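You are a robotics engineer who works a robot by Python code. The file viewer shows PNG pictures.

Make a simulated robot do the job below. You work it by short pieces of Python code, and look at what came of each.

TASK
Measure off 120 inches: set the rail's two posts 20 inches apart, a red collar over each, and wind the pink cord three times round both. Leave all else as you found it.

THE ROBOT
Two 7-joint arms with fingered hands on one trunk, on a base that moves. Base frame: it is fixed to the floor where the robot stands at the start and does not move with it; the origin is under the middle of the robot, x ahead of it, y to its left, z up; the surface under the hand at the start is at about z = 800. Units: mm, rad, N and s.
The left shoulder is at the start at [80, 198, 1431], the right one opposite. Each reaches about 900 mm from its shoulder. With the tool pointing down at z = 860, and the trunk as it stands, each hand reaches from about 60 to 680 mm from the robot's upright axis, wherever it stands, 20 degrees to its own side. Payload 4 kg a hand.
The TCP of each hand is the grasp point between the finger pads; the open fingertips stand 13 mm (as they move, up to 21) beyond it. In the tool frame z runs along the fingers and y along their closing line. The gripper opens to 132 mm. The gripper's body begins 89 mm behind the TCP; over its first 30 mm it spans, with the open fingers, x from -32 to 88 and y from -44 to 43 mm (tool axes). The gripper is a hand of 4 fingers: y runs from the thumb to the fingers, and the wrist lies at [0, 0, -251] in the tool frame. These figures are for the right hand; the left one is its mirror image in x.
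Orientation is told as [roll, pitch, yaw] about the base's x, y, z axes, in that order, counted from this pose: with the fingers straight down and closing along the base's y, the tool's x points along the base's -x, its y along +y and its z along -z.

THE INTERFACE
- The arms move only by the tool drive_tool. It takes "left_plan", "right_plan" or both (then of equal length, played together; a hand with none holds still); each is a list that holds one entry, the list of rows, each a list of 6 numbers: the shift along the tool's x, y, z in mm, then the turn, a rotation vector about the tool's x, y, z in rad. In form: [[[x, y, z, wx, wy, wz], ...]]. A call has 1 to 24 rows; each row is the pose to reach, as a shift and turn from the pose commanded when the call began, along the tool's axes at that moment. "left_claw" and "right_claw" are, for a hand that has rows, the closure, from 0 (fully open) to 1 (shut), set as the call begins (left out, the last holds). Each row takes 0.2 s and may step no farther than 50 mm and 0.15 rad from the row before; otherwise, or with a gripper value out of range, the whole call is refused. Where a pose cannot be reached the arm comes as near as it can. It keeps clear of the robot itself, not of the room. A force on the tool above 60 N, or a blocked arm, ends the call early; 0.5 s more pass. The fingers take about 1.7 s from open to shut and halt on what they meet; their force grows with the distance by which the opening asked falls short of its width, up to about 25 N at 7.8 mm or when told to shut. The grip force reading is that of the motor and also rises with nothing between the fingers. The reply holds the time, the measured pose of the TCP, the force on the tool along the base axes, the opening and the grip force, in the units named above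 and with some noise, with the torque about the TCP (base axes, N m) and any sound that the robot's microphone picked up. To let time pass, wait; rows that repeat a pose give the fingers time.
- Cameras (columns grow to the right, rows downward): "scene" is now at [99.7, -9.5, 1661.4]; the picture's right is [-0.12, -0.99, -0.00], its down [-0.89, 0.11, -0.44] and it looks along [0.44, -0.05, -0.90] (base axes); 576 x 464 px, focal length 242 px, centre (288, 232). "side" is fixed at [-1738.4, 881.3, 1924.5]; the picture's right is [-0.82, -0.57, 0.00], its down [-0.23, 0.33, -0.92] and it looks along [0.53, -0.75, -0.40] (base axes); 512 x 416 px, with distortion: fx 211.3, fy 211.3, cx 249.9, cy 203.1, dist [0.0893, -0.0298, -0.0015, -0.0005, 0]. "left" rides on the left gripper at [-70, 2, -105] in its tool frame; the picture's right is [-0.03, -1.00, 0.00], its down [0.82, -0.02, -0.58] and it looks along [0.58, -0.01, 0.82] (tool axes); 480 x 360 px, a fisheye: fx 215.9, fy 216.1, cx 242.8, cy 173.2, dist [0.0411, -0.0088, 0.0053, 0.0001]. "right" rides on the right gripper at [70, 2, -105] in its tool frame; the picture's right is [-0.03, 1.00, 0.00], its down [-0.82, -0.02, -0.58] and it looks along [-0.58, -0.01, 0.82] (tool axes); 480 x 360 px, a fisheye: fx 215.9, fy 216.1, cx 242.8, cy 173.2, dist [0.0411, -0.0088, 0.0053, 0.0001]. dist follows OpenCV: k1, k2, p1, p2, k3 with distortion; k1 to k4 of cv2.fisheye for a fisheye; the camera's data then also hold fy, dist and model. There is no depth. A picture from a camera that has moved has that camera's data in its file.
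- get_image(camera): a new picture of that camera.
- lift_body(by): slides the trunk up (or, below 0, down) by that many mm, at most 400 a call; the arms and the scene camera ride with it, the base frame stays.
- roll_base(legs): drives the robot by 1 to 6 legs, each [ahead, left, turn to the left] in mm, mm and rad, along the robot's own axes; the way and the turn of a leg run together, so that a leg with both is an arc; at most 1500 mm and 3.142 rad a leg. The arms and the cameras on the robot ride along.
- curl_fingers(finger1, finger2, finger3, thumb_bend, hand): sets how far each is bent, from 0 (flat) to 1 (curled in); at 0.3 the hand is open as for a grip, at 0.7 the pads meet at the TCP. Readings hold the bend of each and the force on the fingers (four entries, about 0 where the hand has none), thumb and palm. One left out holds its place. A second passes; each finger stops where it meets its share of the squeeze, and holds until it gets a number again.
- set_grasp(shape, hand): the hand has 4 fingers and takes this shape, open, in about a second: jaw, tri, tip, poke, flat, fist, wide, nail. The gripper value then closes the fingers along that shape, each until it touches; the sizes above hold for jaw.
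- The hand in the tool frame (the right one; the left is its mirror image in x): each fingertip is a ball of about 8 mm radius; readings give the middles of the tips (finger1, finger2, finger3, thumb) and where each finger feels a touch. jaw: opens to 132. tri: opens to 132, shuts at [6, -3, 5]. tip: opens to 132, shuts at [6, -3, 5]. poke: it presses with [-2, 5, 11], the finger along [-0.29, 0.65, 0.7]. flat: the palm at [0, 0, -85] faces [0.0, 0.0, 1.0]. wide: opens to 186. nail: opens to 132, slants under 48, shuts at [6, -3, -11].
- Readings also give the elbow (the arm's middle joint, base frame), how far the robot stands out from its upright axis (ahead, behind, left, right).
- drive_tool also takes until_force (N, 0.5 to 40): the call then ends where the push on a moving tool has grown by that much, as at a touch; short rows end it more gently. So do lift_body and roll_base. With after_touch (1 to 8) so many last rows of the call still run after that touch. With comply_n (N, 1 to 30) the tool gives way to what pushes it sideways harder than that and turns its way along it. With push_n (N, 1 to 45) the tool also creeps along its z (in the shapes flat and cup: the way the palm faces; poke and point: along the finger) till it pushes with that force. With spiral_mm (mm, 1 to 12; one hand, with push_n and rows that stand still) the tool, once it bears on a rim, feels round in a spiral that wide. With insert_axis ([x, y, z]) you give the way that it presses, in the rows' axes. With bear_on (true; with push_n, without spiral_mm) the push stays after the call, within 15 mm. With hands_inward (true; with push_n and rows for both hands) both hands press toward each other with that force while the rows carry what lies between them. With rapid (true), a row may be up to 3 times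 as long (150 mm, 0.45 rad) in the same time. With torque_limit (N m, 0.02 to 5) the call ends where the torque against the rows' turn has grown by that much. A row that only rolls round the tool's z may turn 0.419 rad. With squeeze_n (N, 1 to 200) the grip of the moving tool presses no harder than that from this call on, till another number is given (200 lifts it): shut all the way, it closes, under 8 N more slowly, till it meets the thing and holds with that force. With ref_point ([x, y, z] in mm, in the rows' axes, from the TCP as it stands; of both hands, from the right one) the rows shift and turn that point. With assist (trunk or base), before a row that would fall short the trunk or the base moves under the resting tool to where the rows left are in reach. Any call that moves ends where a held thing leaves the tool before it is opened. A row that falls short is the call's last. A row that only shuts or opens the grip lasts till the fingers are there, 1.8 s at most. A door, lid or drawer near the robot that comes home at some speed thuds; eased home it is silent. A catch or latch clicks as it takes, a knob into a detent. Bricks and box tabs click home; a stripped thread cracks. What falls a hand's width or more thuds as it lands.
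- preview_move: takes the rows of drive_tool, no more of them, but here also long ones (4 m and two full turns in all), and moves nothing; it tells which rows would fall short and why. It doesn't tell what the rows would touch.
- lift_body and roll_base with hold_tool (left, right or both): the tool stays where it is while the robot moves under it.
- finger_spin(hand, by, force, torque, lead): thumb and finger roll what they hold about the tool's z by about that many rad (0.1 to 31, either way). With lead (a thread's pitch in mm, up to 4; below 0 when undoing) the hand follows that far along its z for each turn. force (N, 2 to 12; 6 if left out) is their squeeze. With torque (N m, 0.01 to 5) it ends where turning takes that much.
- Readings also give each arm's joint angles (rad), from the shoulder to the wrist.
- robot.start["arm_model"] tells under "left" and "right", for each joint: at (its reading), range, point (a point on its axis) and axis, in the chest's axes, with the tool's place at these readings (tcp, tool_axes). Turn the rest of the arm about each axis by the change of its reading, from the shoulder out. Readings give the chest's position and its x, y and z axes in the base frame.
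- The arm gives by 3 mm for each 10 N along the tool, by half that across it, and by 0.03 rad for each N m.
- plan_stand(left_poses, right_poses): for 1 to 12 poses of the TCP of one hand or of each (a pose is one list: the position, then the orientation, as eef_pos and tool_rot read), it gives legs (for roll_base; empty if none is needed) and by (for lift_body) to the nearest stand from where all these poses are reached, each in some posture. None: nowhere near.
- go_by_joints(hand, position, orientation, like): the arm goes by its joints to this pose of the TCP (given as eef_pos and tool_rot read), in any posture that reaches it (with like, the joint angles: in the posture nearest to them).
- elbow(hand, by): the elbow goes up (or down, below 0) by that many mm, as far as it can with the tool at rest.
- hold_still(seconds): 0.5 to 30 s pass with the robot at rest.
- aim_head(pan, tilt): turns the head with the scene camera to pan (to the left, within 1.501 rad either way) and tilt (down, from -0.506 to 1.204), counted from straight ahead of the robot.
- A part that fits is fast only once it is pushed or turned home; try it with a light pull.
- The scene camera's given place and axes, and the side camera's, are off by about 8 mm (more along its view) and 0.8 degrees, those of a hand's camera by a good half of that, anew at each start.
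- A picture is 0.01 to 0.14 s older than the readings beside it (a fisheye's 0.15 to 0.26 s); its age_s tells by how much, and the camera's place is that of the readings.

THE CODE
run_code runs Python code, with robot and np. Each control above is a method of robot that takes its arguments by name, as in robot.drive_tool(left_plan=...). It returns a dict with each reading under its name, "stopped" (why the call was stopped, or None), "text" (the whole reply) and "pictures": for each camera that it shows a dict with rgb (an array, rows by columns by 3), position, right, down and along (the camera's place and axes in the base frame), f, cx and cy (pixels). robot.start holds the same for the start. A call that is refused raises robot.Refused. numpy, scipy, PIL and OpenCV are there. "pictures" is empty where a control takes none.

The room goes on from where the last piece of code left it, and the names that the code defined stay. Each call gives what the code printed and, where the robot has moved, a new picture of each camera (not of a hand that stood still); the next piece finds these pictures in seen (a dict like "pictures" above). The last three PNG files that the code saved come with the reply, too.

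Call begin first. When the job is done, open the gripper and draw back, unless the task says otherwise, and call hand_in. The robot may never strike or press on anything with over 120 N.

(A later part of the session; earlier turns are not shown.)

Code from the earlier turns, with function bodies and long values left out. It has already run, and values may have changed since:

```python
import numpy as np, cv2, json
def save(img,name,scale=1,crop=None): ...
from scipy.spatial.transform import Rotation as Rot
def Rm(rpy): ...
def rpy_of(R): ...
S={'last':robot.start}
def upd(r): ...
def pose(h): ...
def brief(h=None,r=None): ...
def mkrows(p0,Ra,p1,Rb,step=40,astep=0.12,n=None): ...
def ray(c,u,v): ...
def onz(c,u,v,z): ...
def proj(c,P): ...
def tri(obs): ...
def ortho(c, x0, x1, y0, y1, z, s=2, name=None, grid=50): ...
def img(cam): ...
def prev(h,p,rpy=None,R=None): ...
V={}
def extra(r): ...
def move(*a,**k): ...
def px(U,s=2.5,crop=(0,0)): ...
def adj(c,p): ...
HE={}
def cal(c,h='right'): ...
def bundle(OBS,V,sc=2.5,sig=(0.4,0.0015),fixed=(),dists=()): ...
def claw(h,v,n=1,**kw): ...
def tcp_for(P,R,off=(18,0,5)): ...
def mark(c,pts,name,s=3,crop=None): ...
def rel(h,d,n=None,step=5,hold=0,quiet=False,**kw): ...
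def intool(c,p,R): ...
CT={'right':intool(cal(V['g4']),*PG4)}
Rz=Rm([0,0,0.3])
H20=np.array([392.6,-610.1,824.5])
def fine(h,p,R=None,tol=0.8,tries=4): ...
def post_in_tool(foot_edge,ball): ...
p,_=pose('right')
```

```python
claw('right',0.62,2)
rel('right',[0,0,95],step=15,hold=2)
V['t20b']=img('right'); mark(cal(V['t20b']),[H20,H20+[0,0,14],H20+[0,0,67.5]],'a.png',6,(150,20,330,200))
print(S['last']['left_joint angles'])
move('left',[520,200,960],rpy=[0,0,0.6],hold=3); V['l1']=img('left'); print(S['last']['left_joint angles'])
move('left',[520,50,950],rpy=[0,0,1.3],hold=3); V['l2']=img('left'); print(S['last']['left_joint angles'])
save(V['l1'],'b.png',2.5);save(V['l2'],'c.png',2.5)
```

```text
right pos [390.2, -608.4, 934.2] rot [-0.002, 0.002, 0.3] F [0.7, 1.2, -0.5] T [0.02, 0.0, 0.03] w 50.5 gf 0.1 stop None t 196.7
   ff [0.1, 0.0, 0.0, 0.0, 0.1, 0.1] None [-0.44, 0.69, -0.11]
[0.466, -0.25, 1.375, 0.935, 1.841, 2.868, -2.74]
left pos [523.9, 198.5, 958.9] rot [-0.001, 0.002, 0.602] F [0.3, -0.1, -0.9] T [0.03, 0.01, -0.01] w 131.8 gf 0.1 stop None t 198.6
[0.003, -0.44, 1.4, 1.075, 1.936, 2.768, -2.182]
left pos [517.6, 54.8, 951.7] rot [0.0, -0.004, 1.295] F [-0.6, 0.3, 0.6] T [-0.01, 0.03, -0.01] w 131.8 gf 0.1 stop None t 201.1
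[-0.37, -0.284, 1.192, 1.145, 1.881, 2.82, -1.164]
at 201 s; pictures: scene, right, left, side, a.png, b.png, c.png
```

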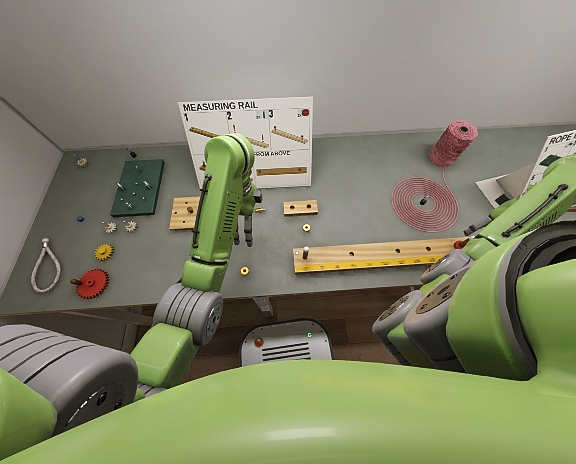

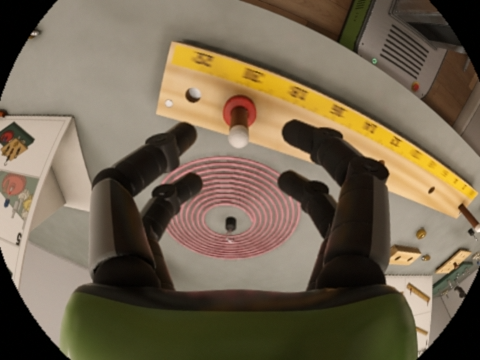

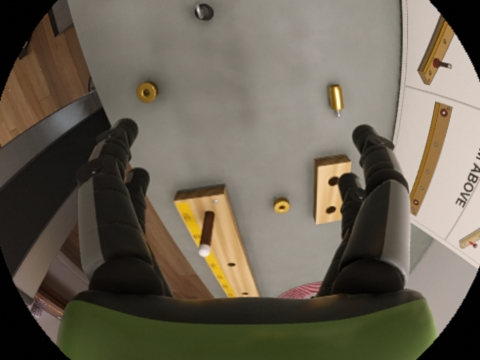

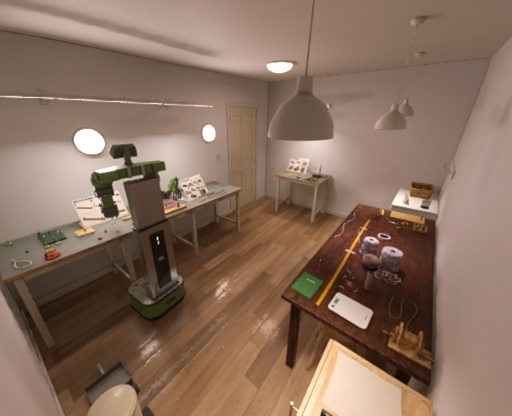

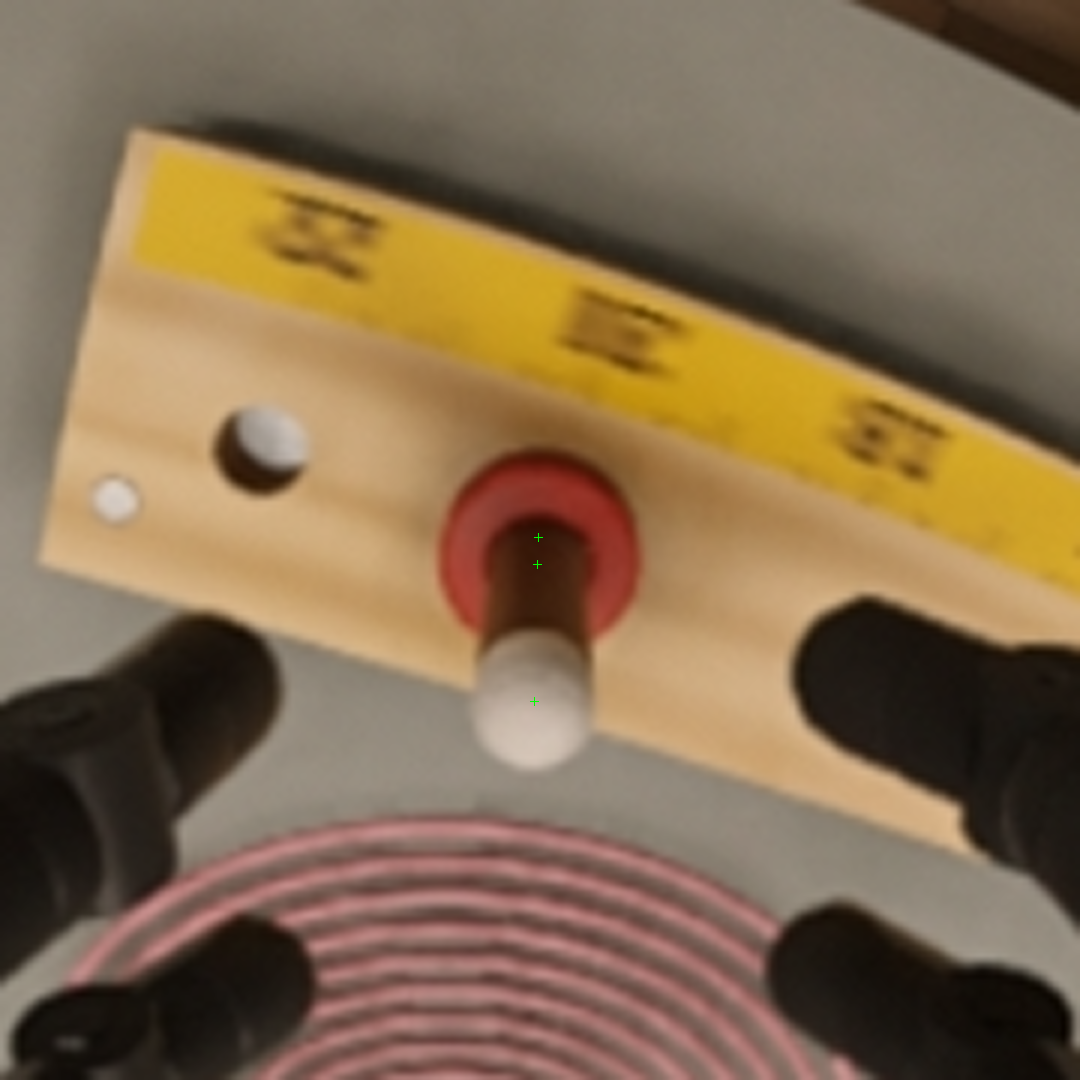

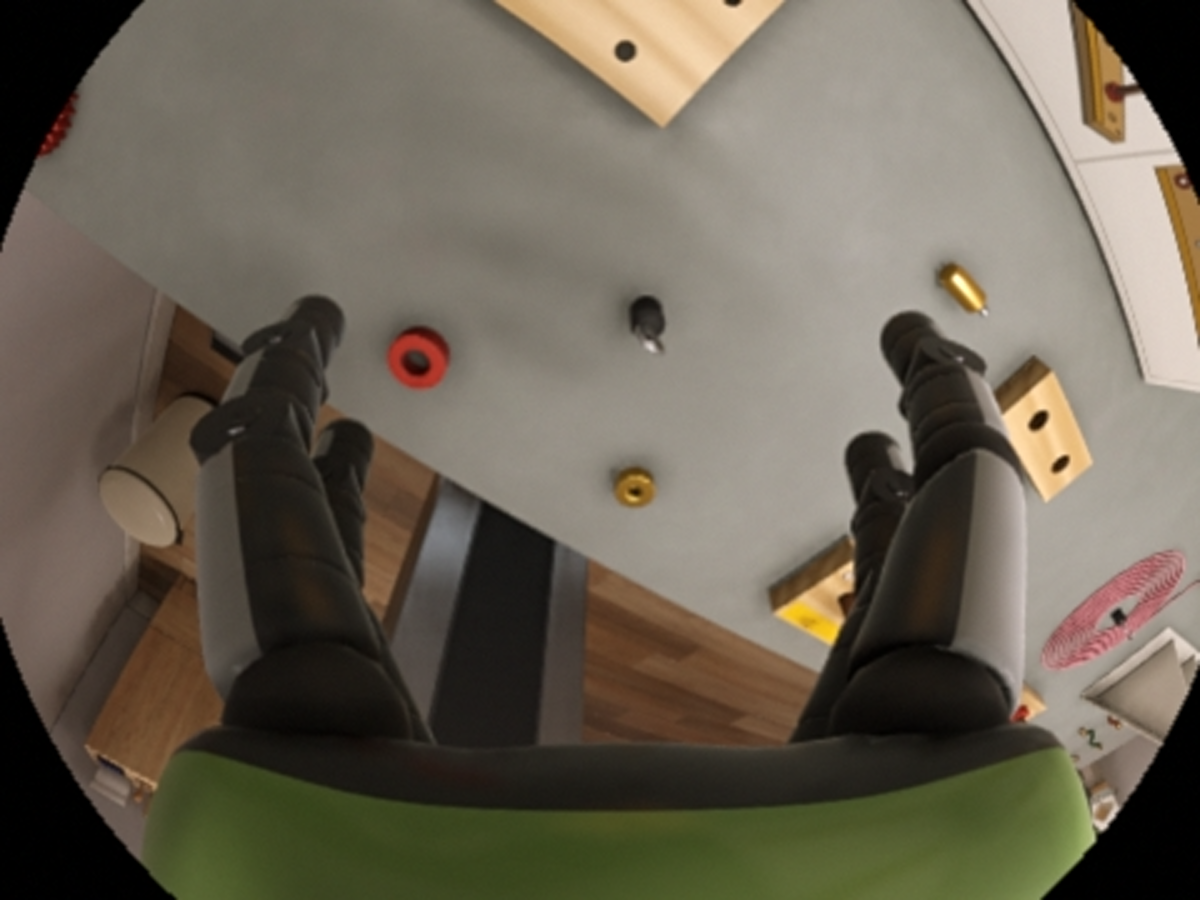

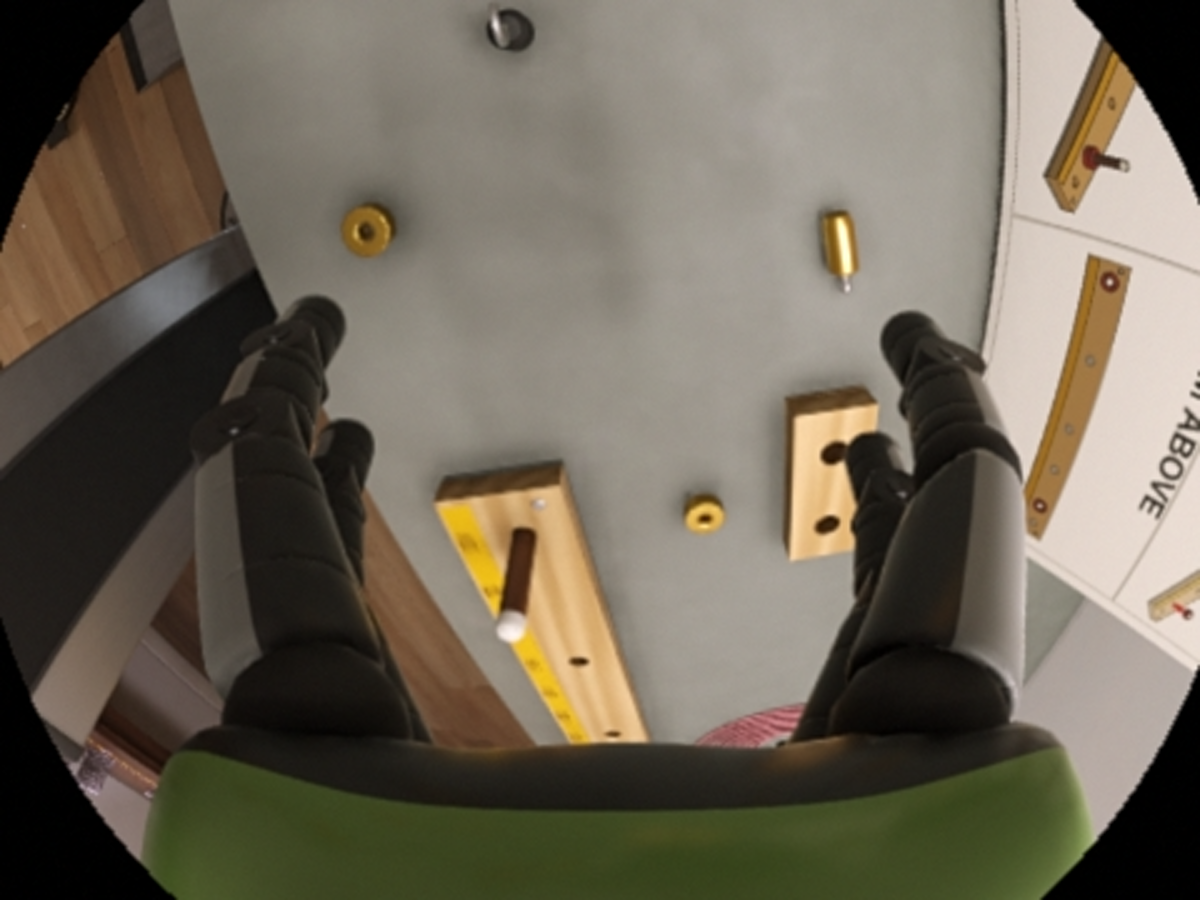

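```python
PL2=pose('left')
move('left',[450,-70,950],rpy=[0,0,1.0],hold=3); V['l3']=img('left'); print(S['last']['left_joint angles'])
move('left',[480,-40,950],rpy=[0,0,2.6],hold=3); V['l4']=img('left'); print(S['last']['left_joint angles'])
move('left',[440,200,910],rpy=[0,0,2.0],hold=3); V['l5']=img('left'); print(S['last']['left_joint angles'])
save(V['l3'],'a.png',2.5);save(V['l4'],'b.png',2.5);save(V['l5'],'c.png',2.5)
```

```text
left pos [448.7, -75.6, 949.7] rot [0.0, 0.003, 1.008] F [-0.2, 0.0, -0.4] T [-0.03, 0.02, -0.01] w 131.8 gf 0.0 stop None t 202.8
[-0.735, -0.234, 1.145, 1.145, 1.885, 2.822, -1.089]
left pos [479.6, -37.1, 950.2] rot [-0.006, 0.004, 2.598] F [-0.6, -0.3, 0.6] T [-0.01, -0.02, -0.02] w 131.8 gf 0.1 stop None t 206.2
[-0.618, -0.209, 1.101, 1.178, 1.826, 2.876, 0.332]
left pos [437.4, 197.0, 907.5] rot [0.003, 0.003, 2.001] F [0.1, 0.5, 0.7] T [-0.01, 0.0, 0.02] w 131.8 gf 0.0 stop None t 208.3
[0.002, -0.775, 1.258, 1.468, 2.119, 2.553, -0.599]
at 208 s; pictures: scene, left, side, a.png, b.png, c.png
```

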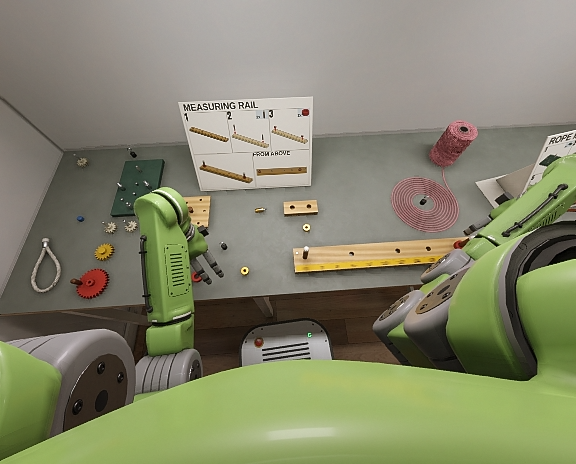

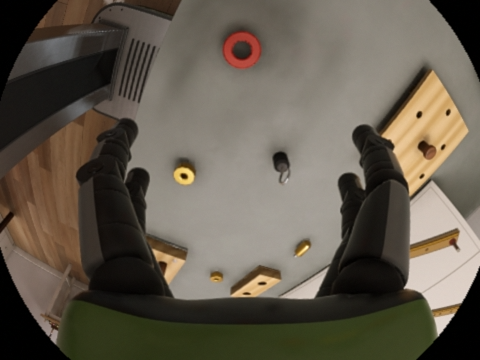

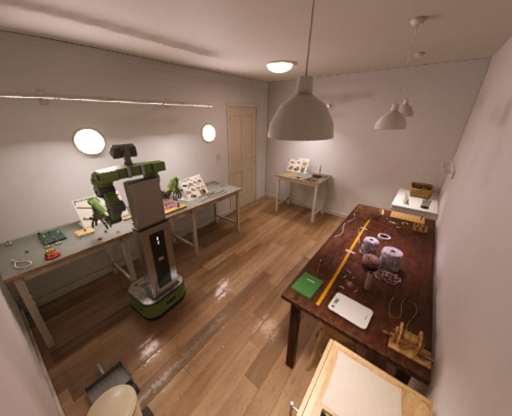

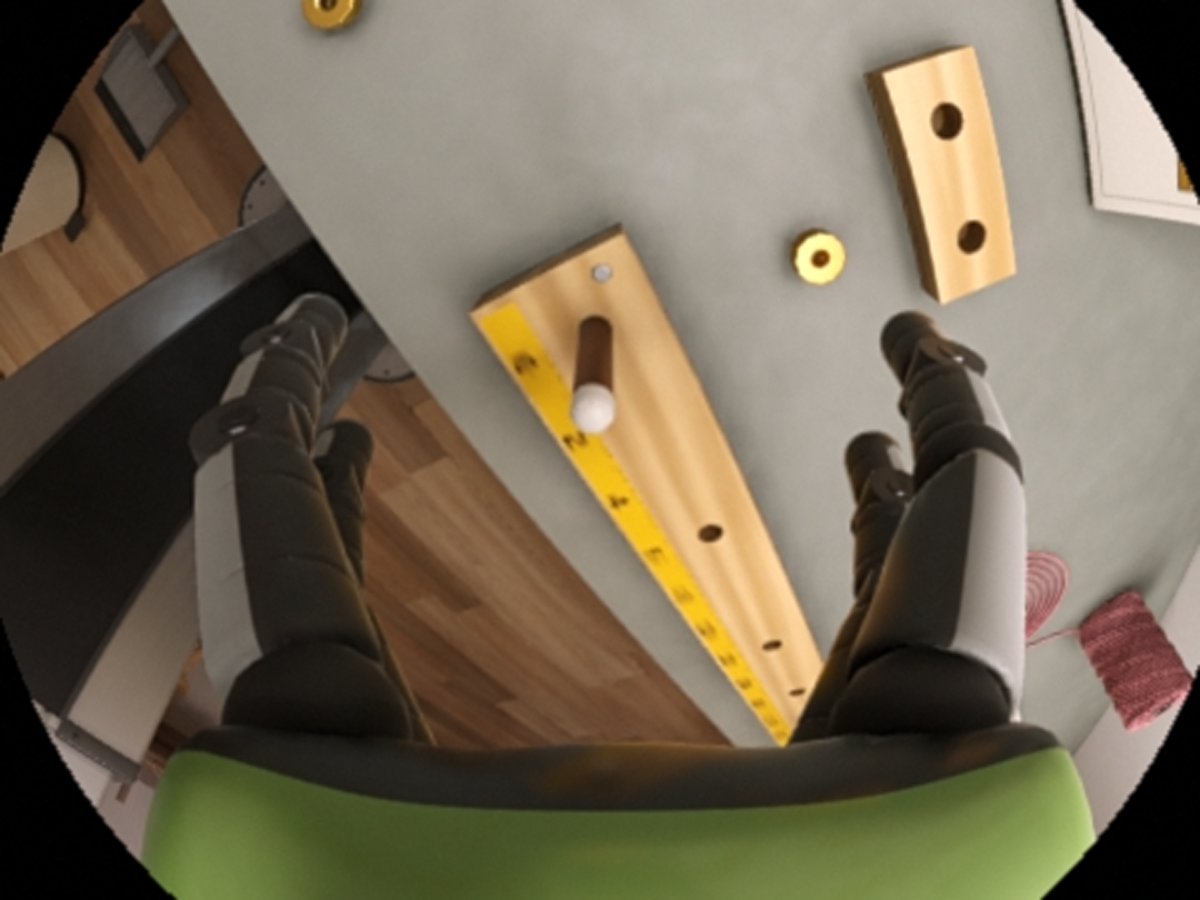

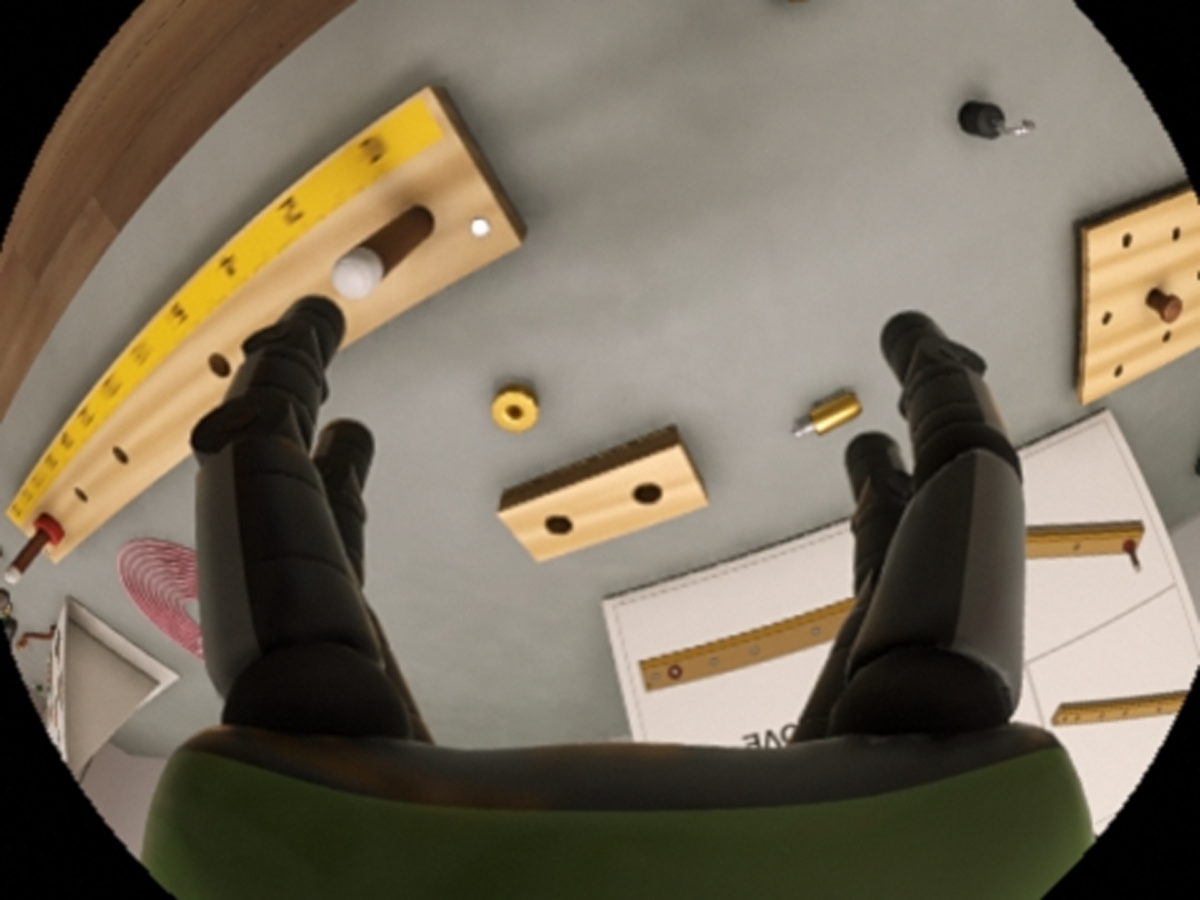

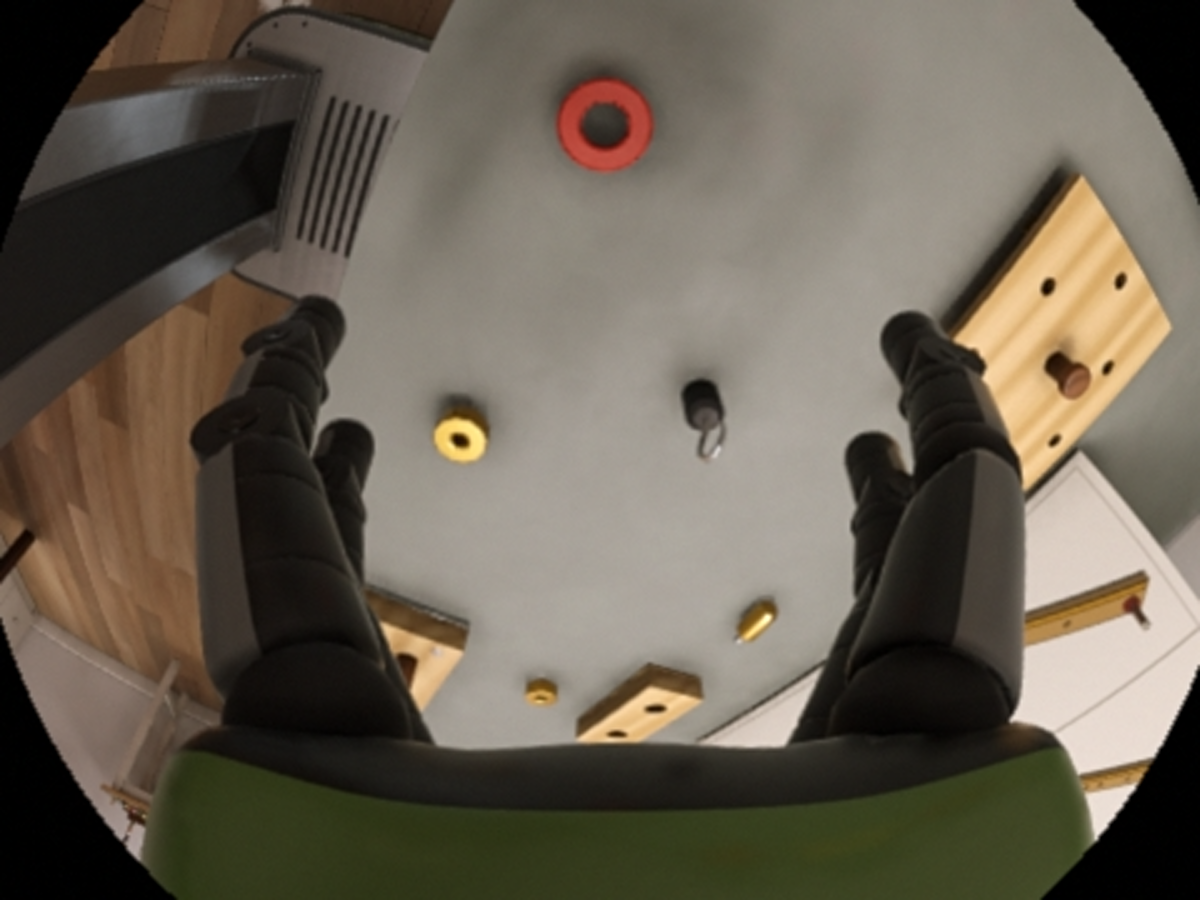

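```python
OL={'l1':dict(col=(417,361),nut2=(634,490),sB=(1038,420),sA=(1060,464)),
'l2':dict(nut2=(366,231),nut=(704,517),screw=(538,504),ball=(511,627),sA=(827,524),h6=(579,661)),
'l3':dict(nut=(821,258),screw=(601,272),ball=(593,409),sB=(946,121),sA=(971,237),h6=(710,533),h12=(771,645)),
'l4':dict(nut=(514,412),screw=(480,227),ball=(357,273),sB=(647,493),sA=(558,525),h6=(219,365),h12=(120,455)),
'l5':dict(col=(605,125),nut2=(460,440),nut=(541,690),sB=(655,708))}
p,R=PL2
fx=[(V['l2'],p+R@np.array(t),U) for t,U in zip([[-18,74,5],[18,74,5],[18,-74,5],[-18,-74,5]],[(317,323),(348,445),(871,457),(908,339)])]
HE['left'],PL=bundle(OL,V,fixed=fx,dists=[('h6','h12',152.4),('sA','sB',60)])
CT['left']=intool(cal(V['l2'],'left'),*PL2); print(CT['left']['position'])
```

```text
he [-0.85  3.49 -1.86] [-4.11 -3.95 -6.27] sd [0.61 0.61 0.67] [2.67 2.78 2.69] rms 0.6698971822410618
ball [ 423.64 -103.13  894.85] [0.77 1.26 1.78]
col [409.82 245.59 814.55] [0.73 0.66 1.86]
h12 [ 404.31 -408.98  825.9 ] [1.51 3.22 2.27]
h6 [ 413.51 -256.87  825.26] [1.11 3.19 2.98]
nut [ 535.67 -130.35  809.77] [1.   1.34 2.49]
nut2 [408.37  95.44 817.17] [0.71 0.74 1.41]
sA [ 613.32 -149.53  821.4 ] [1.02 0.88 1.46]
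sB [616.84 -89.59 821.26] [1.01 0.85 1.51]
screw [440.31 -80.38 825.82] [0.66 0.84 1.99]
tip res [-0.37  0.57]
tip res [-0.29 -1.18]
tip res [-0.28 -0.8 ]
tip res [0.42 0.98]
[ -67.83    3.05 -108.16]
at 208 s; pictures: none, as the robot has not moved
```

```python
Rl=Rm([0,0,1.5]); C2=PL['col']
T=np.array([C2[0],C2[1],845]); move('left',[C2[0],C2[1],880],R=Rl,claw=0.68,step=25,hold=3); move('left',T,R=Rl,step=15,hold=2)
print(S['last']['left_joint angles'])
V['l6']=img('left'); mark(cal(V['l6'],'left'),[C2],'a.png',6,(150,60,330,240))
p,_=pose('left')
rel('left',[C2[0]-p[0],C2[1]-p[1],823-p[2]],step=5,hold=1)
rel('left',[0,0,-12],step=1.5,until_force=3)
V['l7']=img('left'); mark(cal(V['l7'],'left'),[C2],'b.png',6,(150,60,330,240))
```

```text
left pos [422.9, 229.0, 891.3] rot [0.003, 0.001, 1.68] F [0.3, -0.1, -0.3] T [-0.02, 0.01, 0.02] w 75.0 gf 0.1 stop None t 209.6
   !! left hand out of reach, approached as far as the arm can: row 4 (row 4: the arm would meet the robot's body; short by 10.0 mm and 0.087 rad)
left pos [420.9, 231.3, 882.2] rot [0.002, -0.003, 1.64] F [-0.3, 0.3, -0.2] T [0.02, -0.02, 0.01] w 42.8 gf 0.1 stop stopped in row 3 (left hand): the arm was blocked (arm near the robot's body); the commanded pose is now the measured one t 211.0
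   !! stopped in row 3 (left hand): the arm was blocked (arm near the robot's body); the commanded pose is now the measured one
[0.124, -0.777, 1.148, 1.573, 2.131, 2.534, -1.066]
left pos [416.3, 234.4, 869.4] rot [0.002, -0.003, 1.64] F [-0.8, -0.8, 0.1] T [0.0, 0.02, -0.02] w 43.0 gf 0.1 stop stopped in row 5 (left hand): the arm was blocked (arm near the robot's body); the commanded pose is now the measured one t 212.7
   ff [0.0, 0.0, 0.0, 0.0, 0.1, 0.0] None None
   !! stopped in row 5 (left hand): the arm was blocked (arm near the robot's body); the commanded pose is now the measured one
left pos [417.5, 234.3, 857.9] rot [0.002, -0.003, 1.64] F [-0.1, 0.1, 0.1] T [-0.01, -0.02, -0.04] w 43.0 gf 0.1 stop None t 214.6
   ff [0.1, 0.0, 0.0, 0.0, 0.1, 0.1] None None
at 215 s; pictures: scene, left, side, a.png, b.png
```

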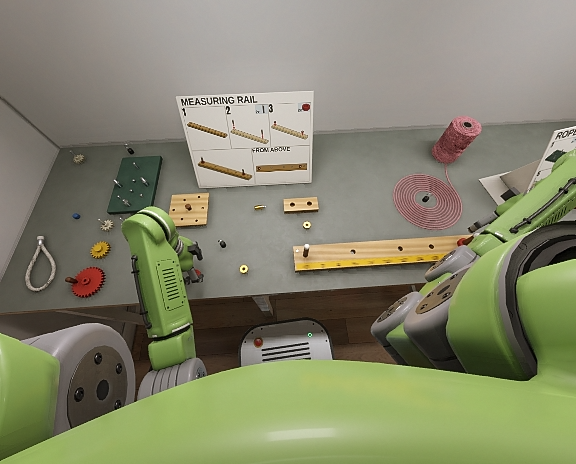

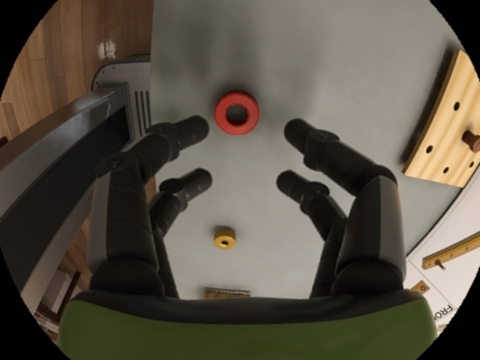

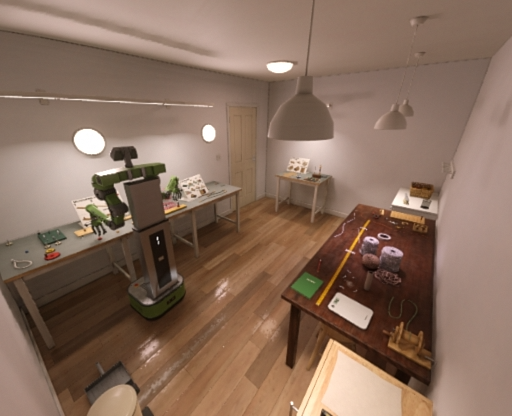

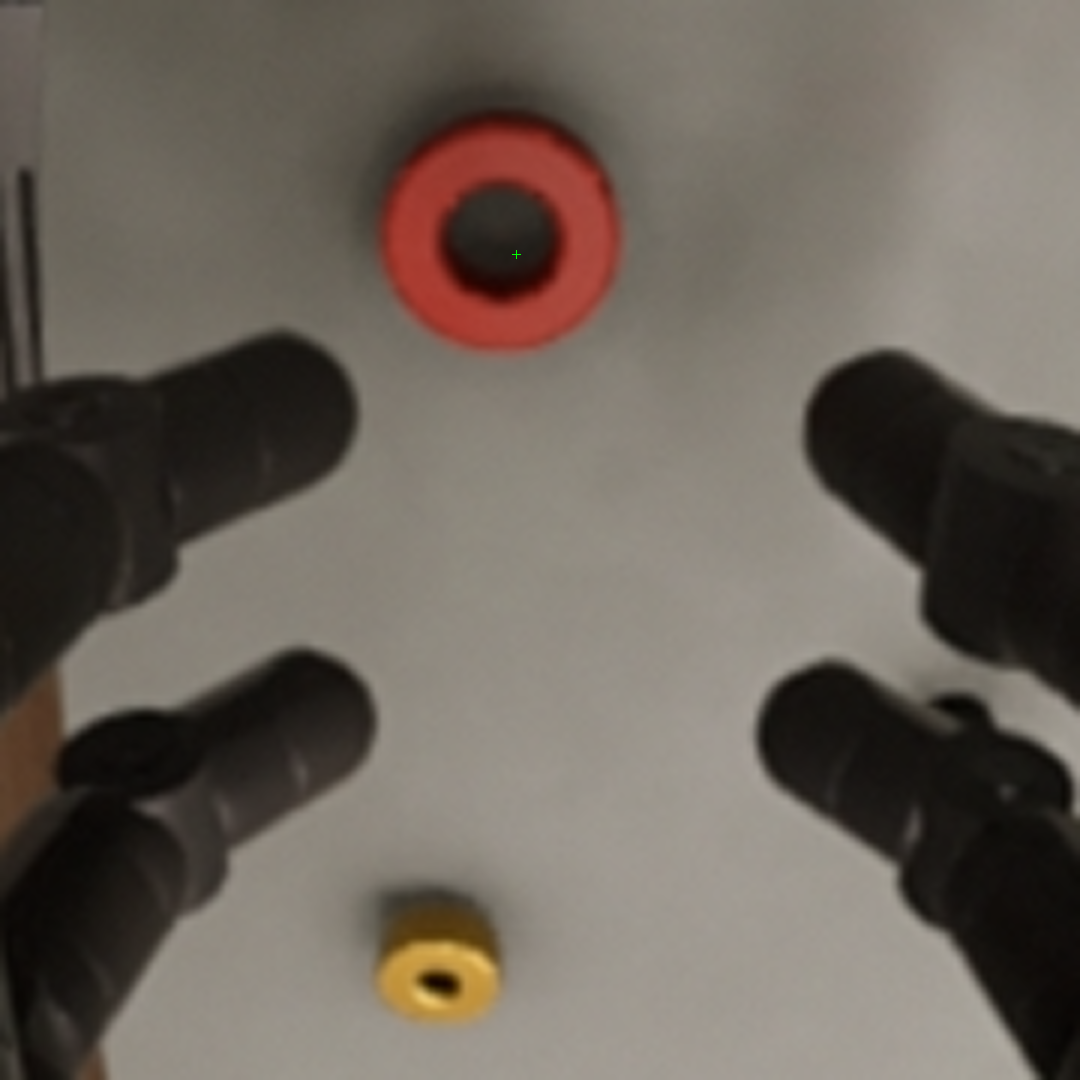

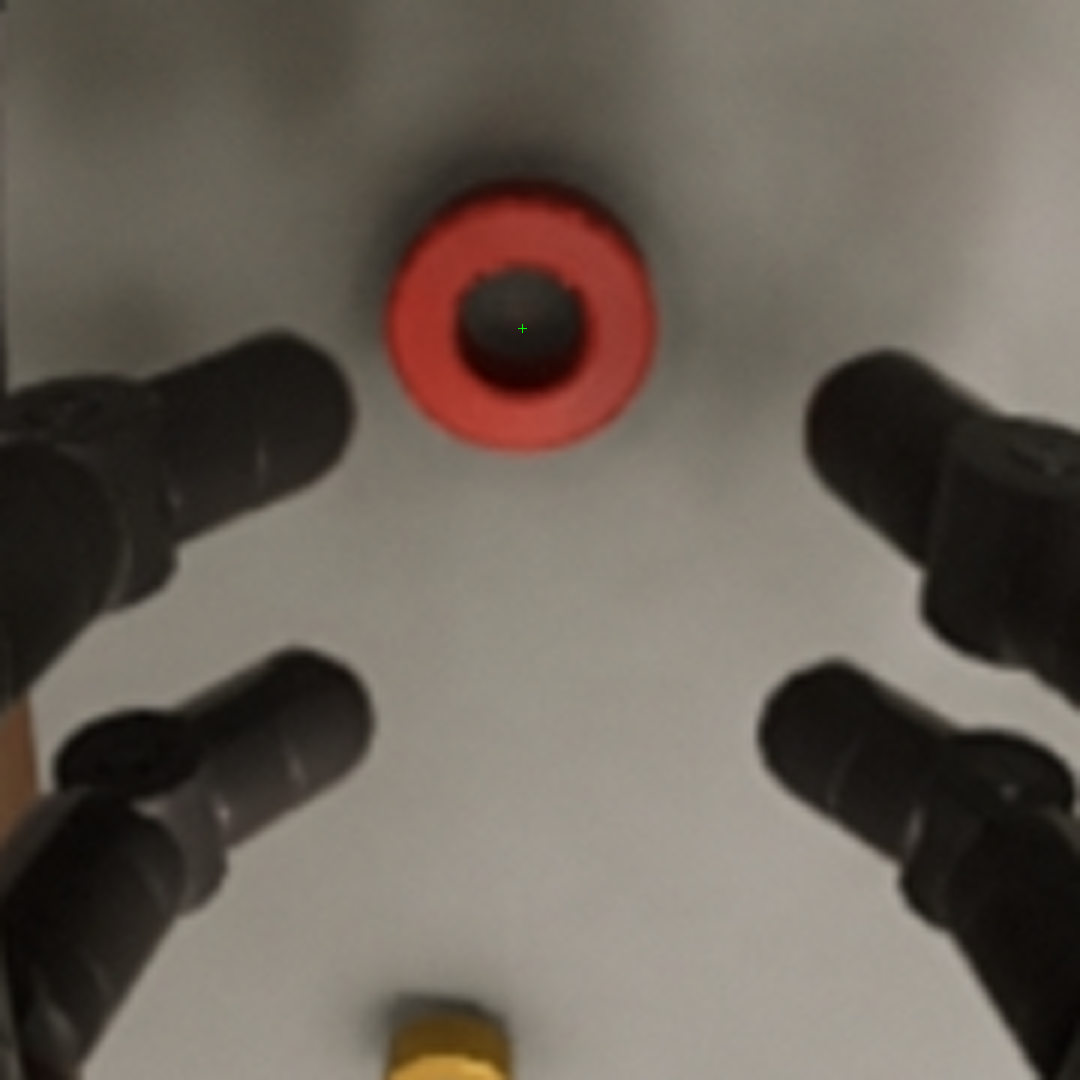

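```python
move('left',[470,230,900],R=Rl,step=25)
r=upd(robot.roll_base(legs=[[-75,0,0]])); extra(r); brief(); print(r['robot x, y, heading'])
def pv(h,pts,R=None,step=40):
    p0,Ra=pose(h); rows=[]
    for q in pts:
        Rb=R if R is not None else Ra
        if isinstance(q,tuple): q,Rb=q
        rows.append(list(map(float,np.r_[Ra.T@(np.array(q,float)-p0),Rot.from_matrix(Ra.T@Rb).as_rotvec()])))
    r=robot.preview_move(**{h+'_plan':[rows]}); t=r['text'].split('\n')[0]; print(t); return 'every row' in t
pv('left',[[C2[0],C2[1],880],[C2[0],C2[1],815],[C2[0],C2[1],900],[420,100,940],[423,-104,940],[423,-104,840]],Rl)
```

```text
left pos [470.6, 228.1, 898.2] rot [-0.003, -0.002, 1.5] F [-0.6, 0.7, -0.6] T [-0.04, 0.04, -0.01] w 43.0 gf 0.1 stop None t 215.7
left pos [390.8, 227.5, 899.7] rot [-0.007, -0.001, 1.502] F [-0.4, -0.4, 0.0] T [-0.05, 0.05, 0.01] w 43.0 gf 0.0 stop None t 217.3
right pos [311.9, -608.4, 935.0] rot [-0.002, 0.0, 0.3] F [-0.8, 0.5, 0.1] T [-0.01, 0.03, 0.02] w 50.5 gf 0.1 stop None t 217.3
[-8.9, -0.8, 0.001]
every row is in reach
at 217 s; pictures: scene, right, left, side
```

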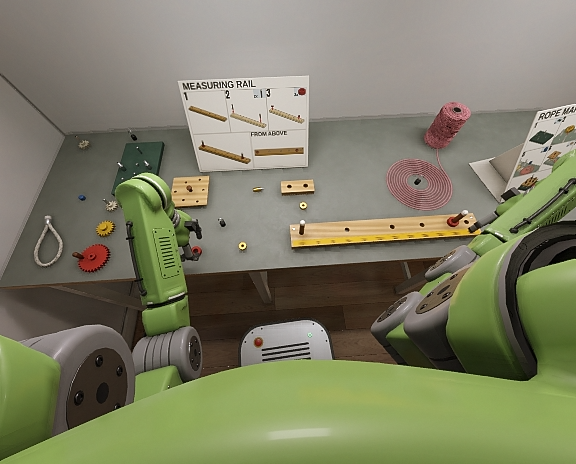

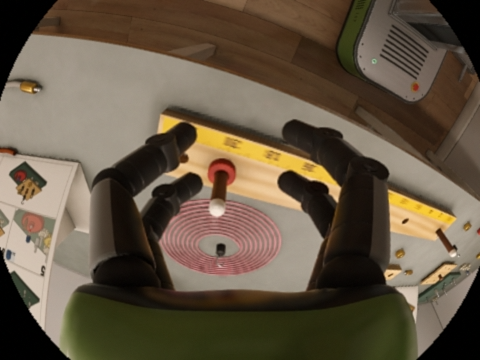

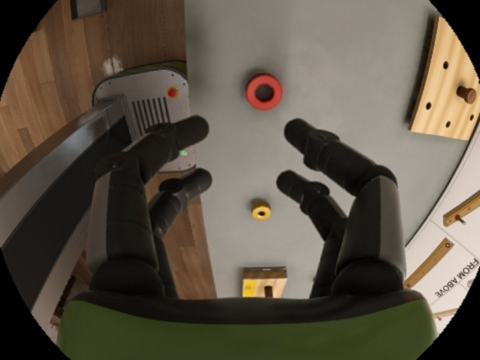

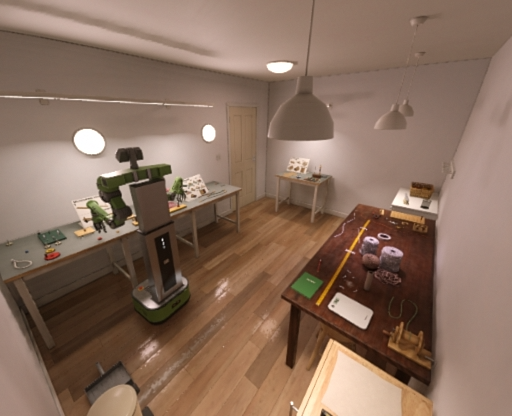

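```python
T=np.array([C2[0],C2[1],845]); move('left',[C2[0],C2[1],880],R=Rl,step=25,hold=1); r=move('left',T,R=Rl,step=15,hold=2)
print(S['last']['left_joint angles'])
assert not r['stopped']
V['l6']=img('left'); mark(cal(V['l6'],'left'),[C2],'a.png',6,(150,60,330,240))
p,_=pose('left')
r=rel('left',[C2[0]-p[0],C2[1]-p[1],823-p[2]],step=5,hold=1)
assert not r['stopped']
rel('left',[0,0,-12],step=1.5,until_force=3)
V['l7']=img('left'); mark(cal(V['l7'],'left'),[C2],'b.png',6,(150,60,330,240))
```

```text
left pos [412.2, 245.7, 877.0] rot [0.003, 0.0, 1.501] F [0.5, -0.5, 0.5] T [0.0, 0.01, -0.02] w 43.0 gf 0.0 stop None t 218.5
left pos [411.3, 246.8, 846.7] rot [0.003, 0.0, 1.501] F [0.3, 0.0, -0.6] T [0.0, 0.0, 0.03] w 43.0 gf 0.0 stop None t 219.6
[0.145, -0.452, 0.976, 1.377, 2.201, 2.443, -1.157]
left pos [409.3, 243.5, 821.1] rot [0.003, 0.0, 1.501] F [-0.4, 0.6, -0.2] T [-0.03, -0.02, -0.01] w 43.0 gf 0.1 stop None t 221.2
   ff [0.1, 0.0, 0.0, 0.0, 0.0, 0.0] None None
left pos [409.7, 246.4, 815.1] rot [0.003, 0.0, 1.501] F [-0.6, -0.1, 1.4] T [-0.05, 0.01, 0.0] w 42.9 gf 0.1 stop stopped in row 7 (left hand): the force on the tool changed by as much as was asked; the commanded pose now lies on the row's line, as far along as the tool got t 223.2
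   ff [0.3, 0.0, 0.5, 0.1, 0.0, 0.0] [[-19.6, 28.7, 14.9], None, [18.2, -29.4, 14.8], None] None
   !! stopped in row 7 (left hand): the force on the tool changed by as much as was asked; the commanded pose now lies on the row's line, as far along as the tool got
at 223 s; pictures: scene, left, side, a.png, b.png
```

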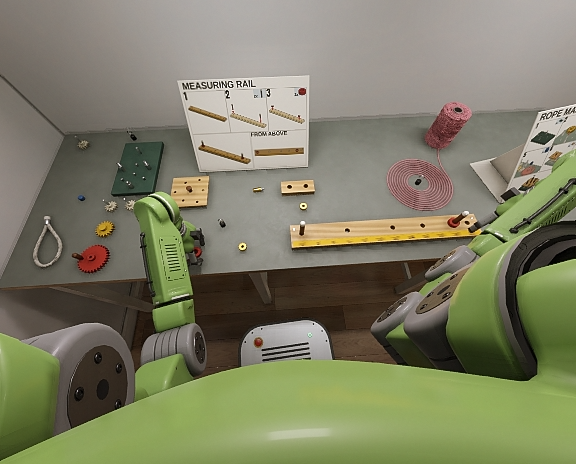

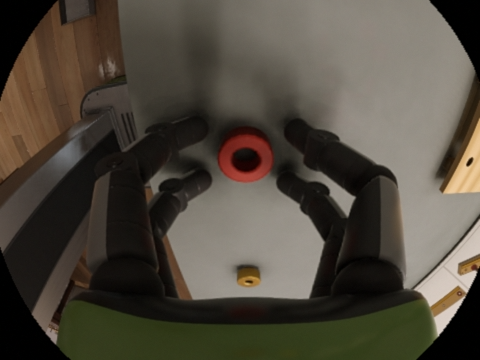

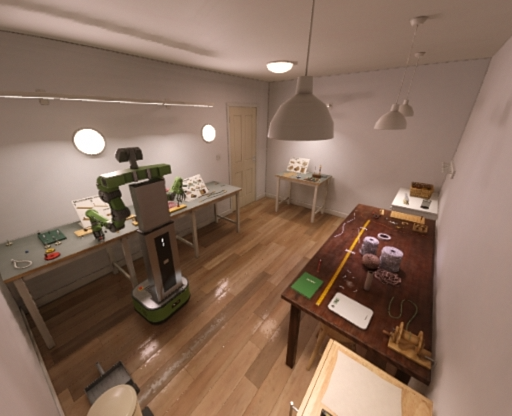

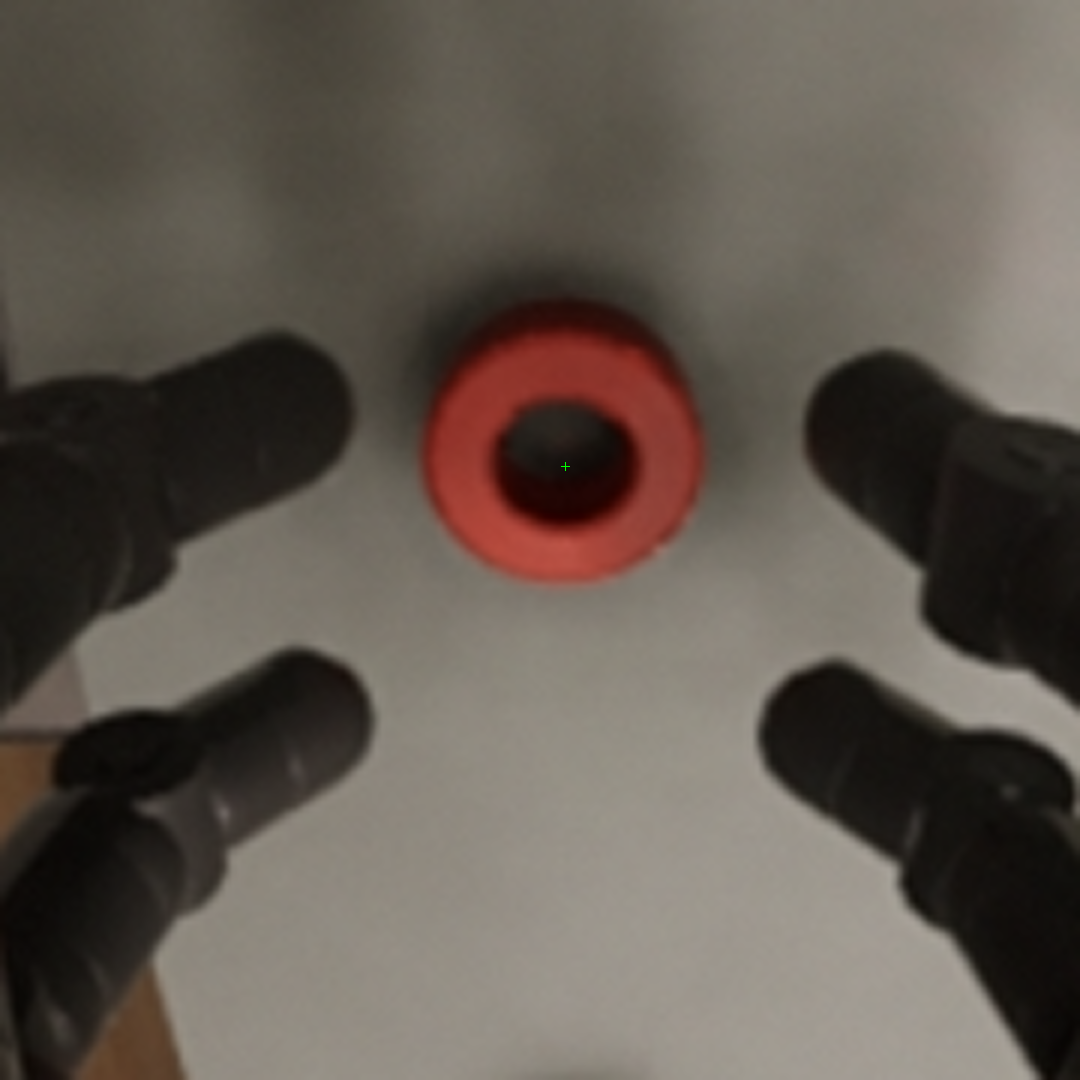

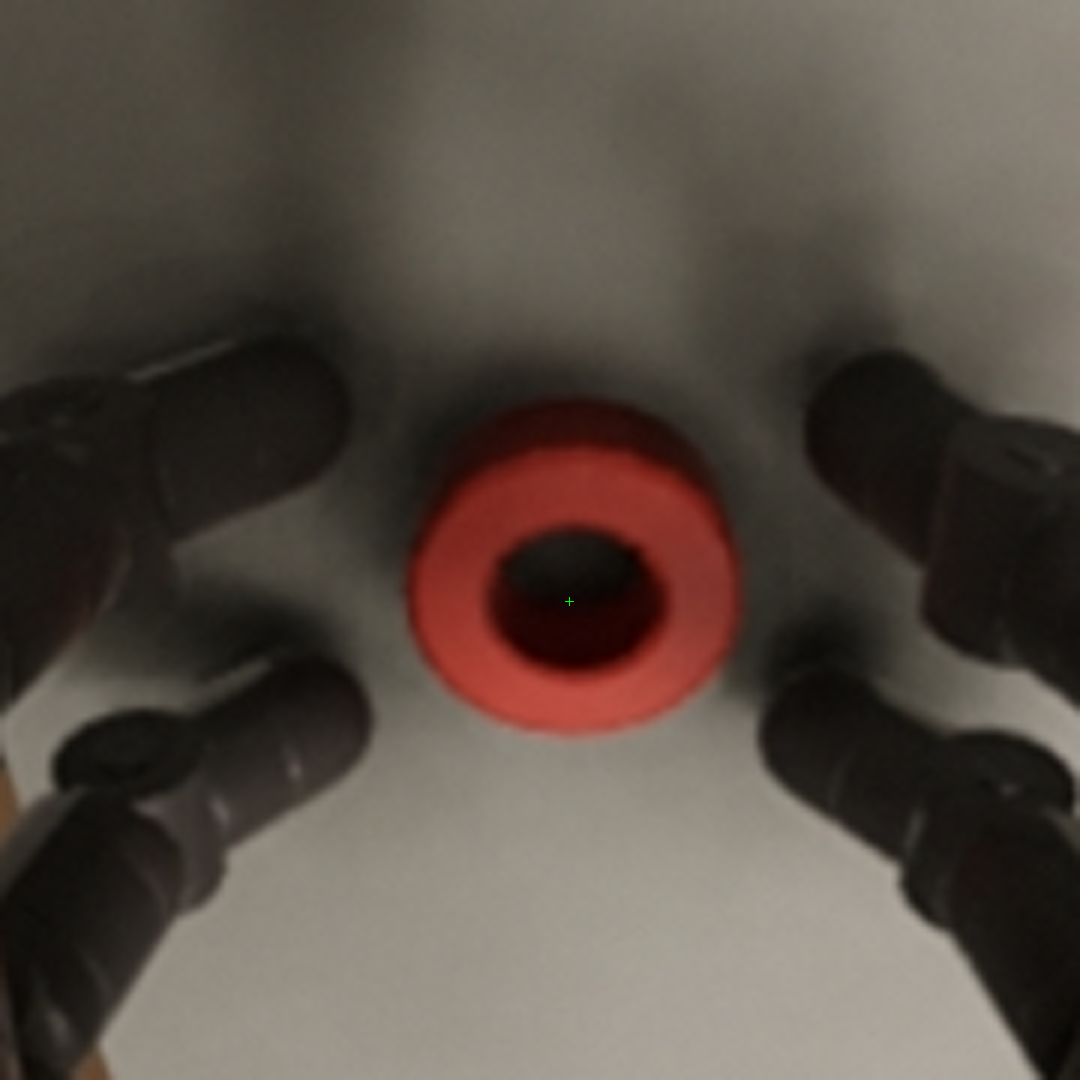

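```python
rel('left',[0,0,0.8],hold=1)
r=claw('left',1.0,10,squeeze_n=7); print(r['left_finger forces'],r.get('left_touch'),r['left_fingertips']); brief('left')
rel('left',[0,0,40],step=8,hold=2)
V['l8']=img('left'); save(V['l8'],'b.png',10,(195,105,295,215))
```

```text
left pos [407.4, 246.3, 815.3] rot [0.003, 0.0, 1.501] F [-0.3, 0.1, 0.0] T [-0.03, 0.01, -0.03] w 42.9 gf 0.2 stop None t 223.7
   ff [0.0, 0.1, 0.0, 0.1, 0.1, 0.0] None None
[8.0, 3.6, 7.1, 0.0, 2.3, 0.0] [[-14.6, 8.9, 5.4], [12.9, 7.2, 6.3], [13.9, -9.2, 4.8], [-14.8, -9.0, 4.4]] [[-18.6, 12.5, 5.1], [18.2, 9.3, 3.8], [18.6, -12.6, 5.1], [-18.9, -10.9, 3.8]]
left pos [407.6, 246.4, 815.3] rot [0.003, 0.0, 1.501] F [0.7, 0.0, 0.4] T [0.0, -0.04, 0.03] w 11.2 gf 5.2 stop None t 226.9
left pos [407.1, 244.9, 856.4] rot [0.003, 0.0, 1.501] F [0.3, -0.4, 0.1] T [-0.02, -0.01, -0.01] w 11.2 gf 5.3 stop None t 228.4
   ff [8.0, 3.4, 7.1, 0.0, 2.4, 0.0] [[-14.1, 9.3, 5.3], [13.8, 6.9, 4.8], [14.4, -9.5, 5.3], [-15.0, -9.2, 3.4]] [0.04, 0.32, -0.07]
at 228 s; pictures: scene, left, side, b.png
```

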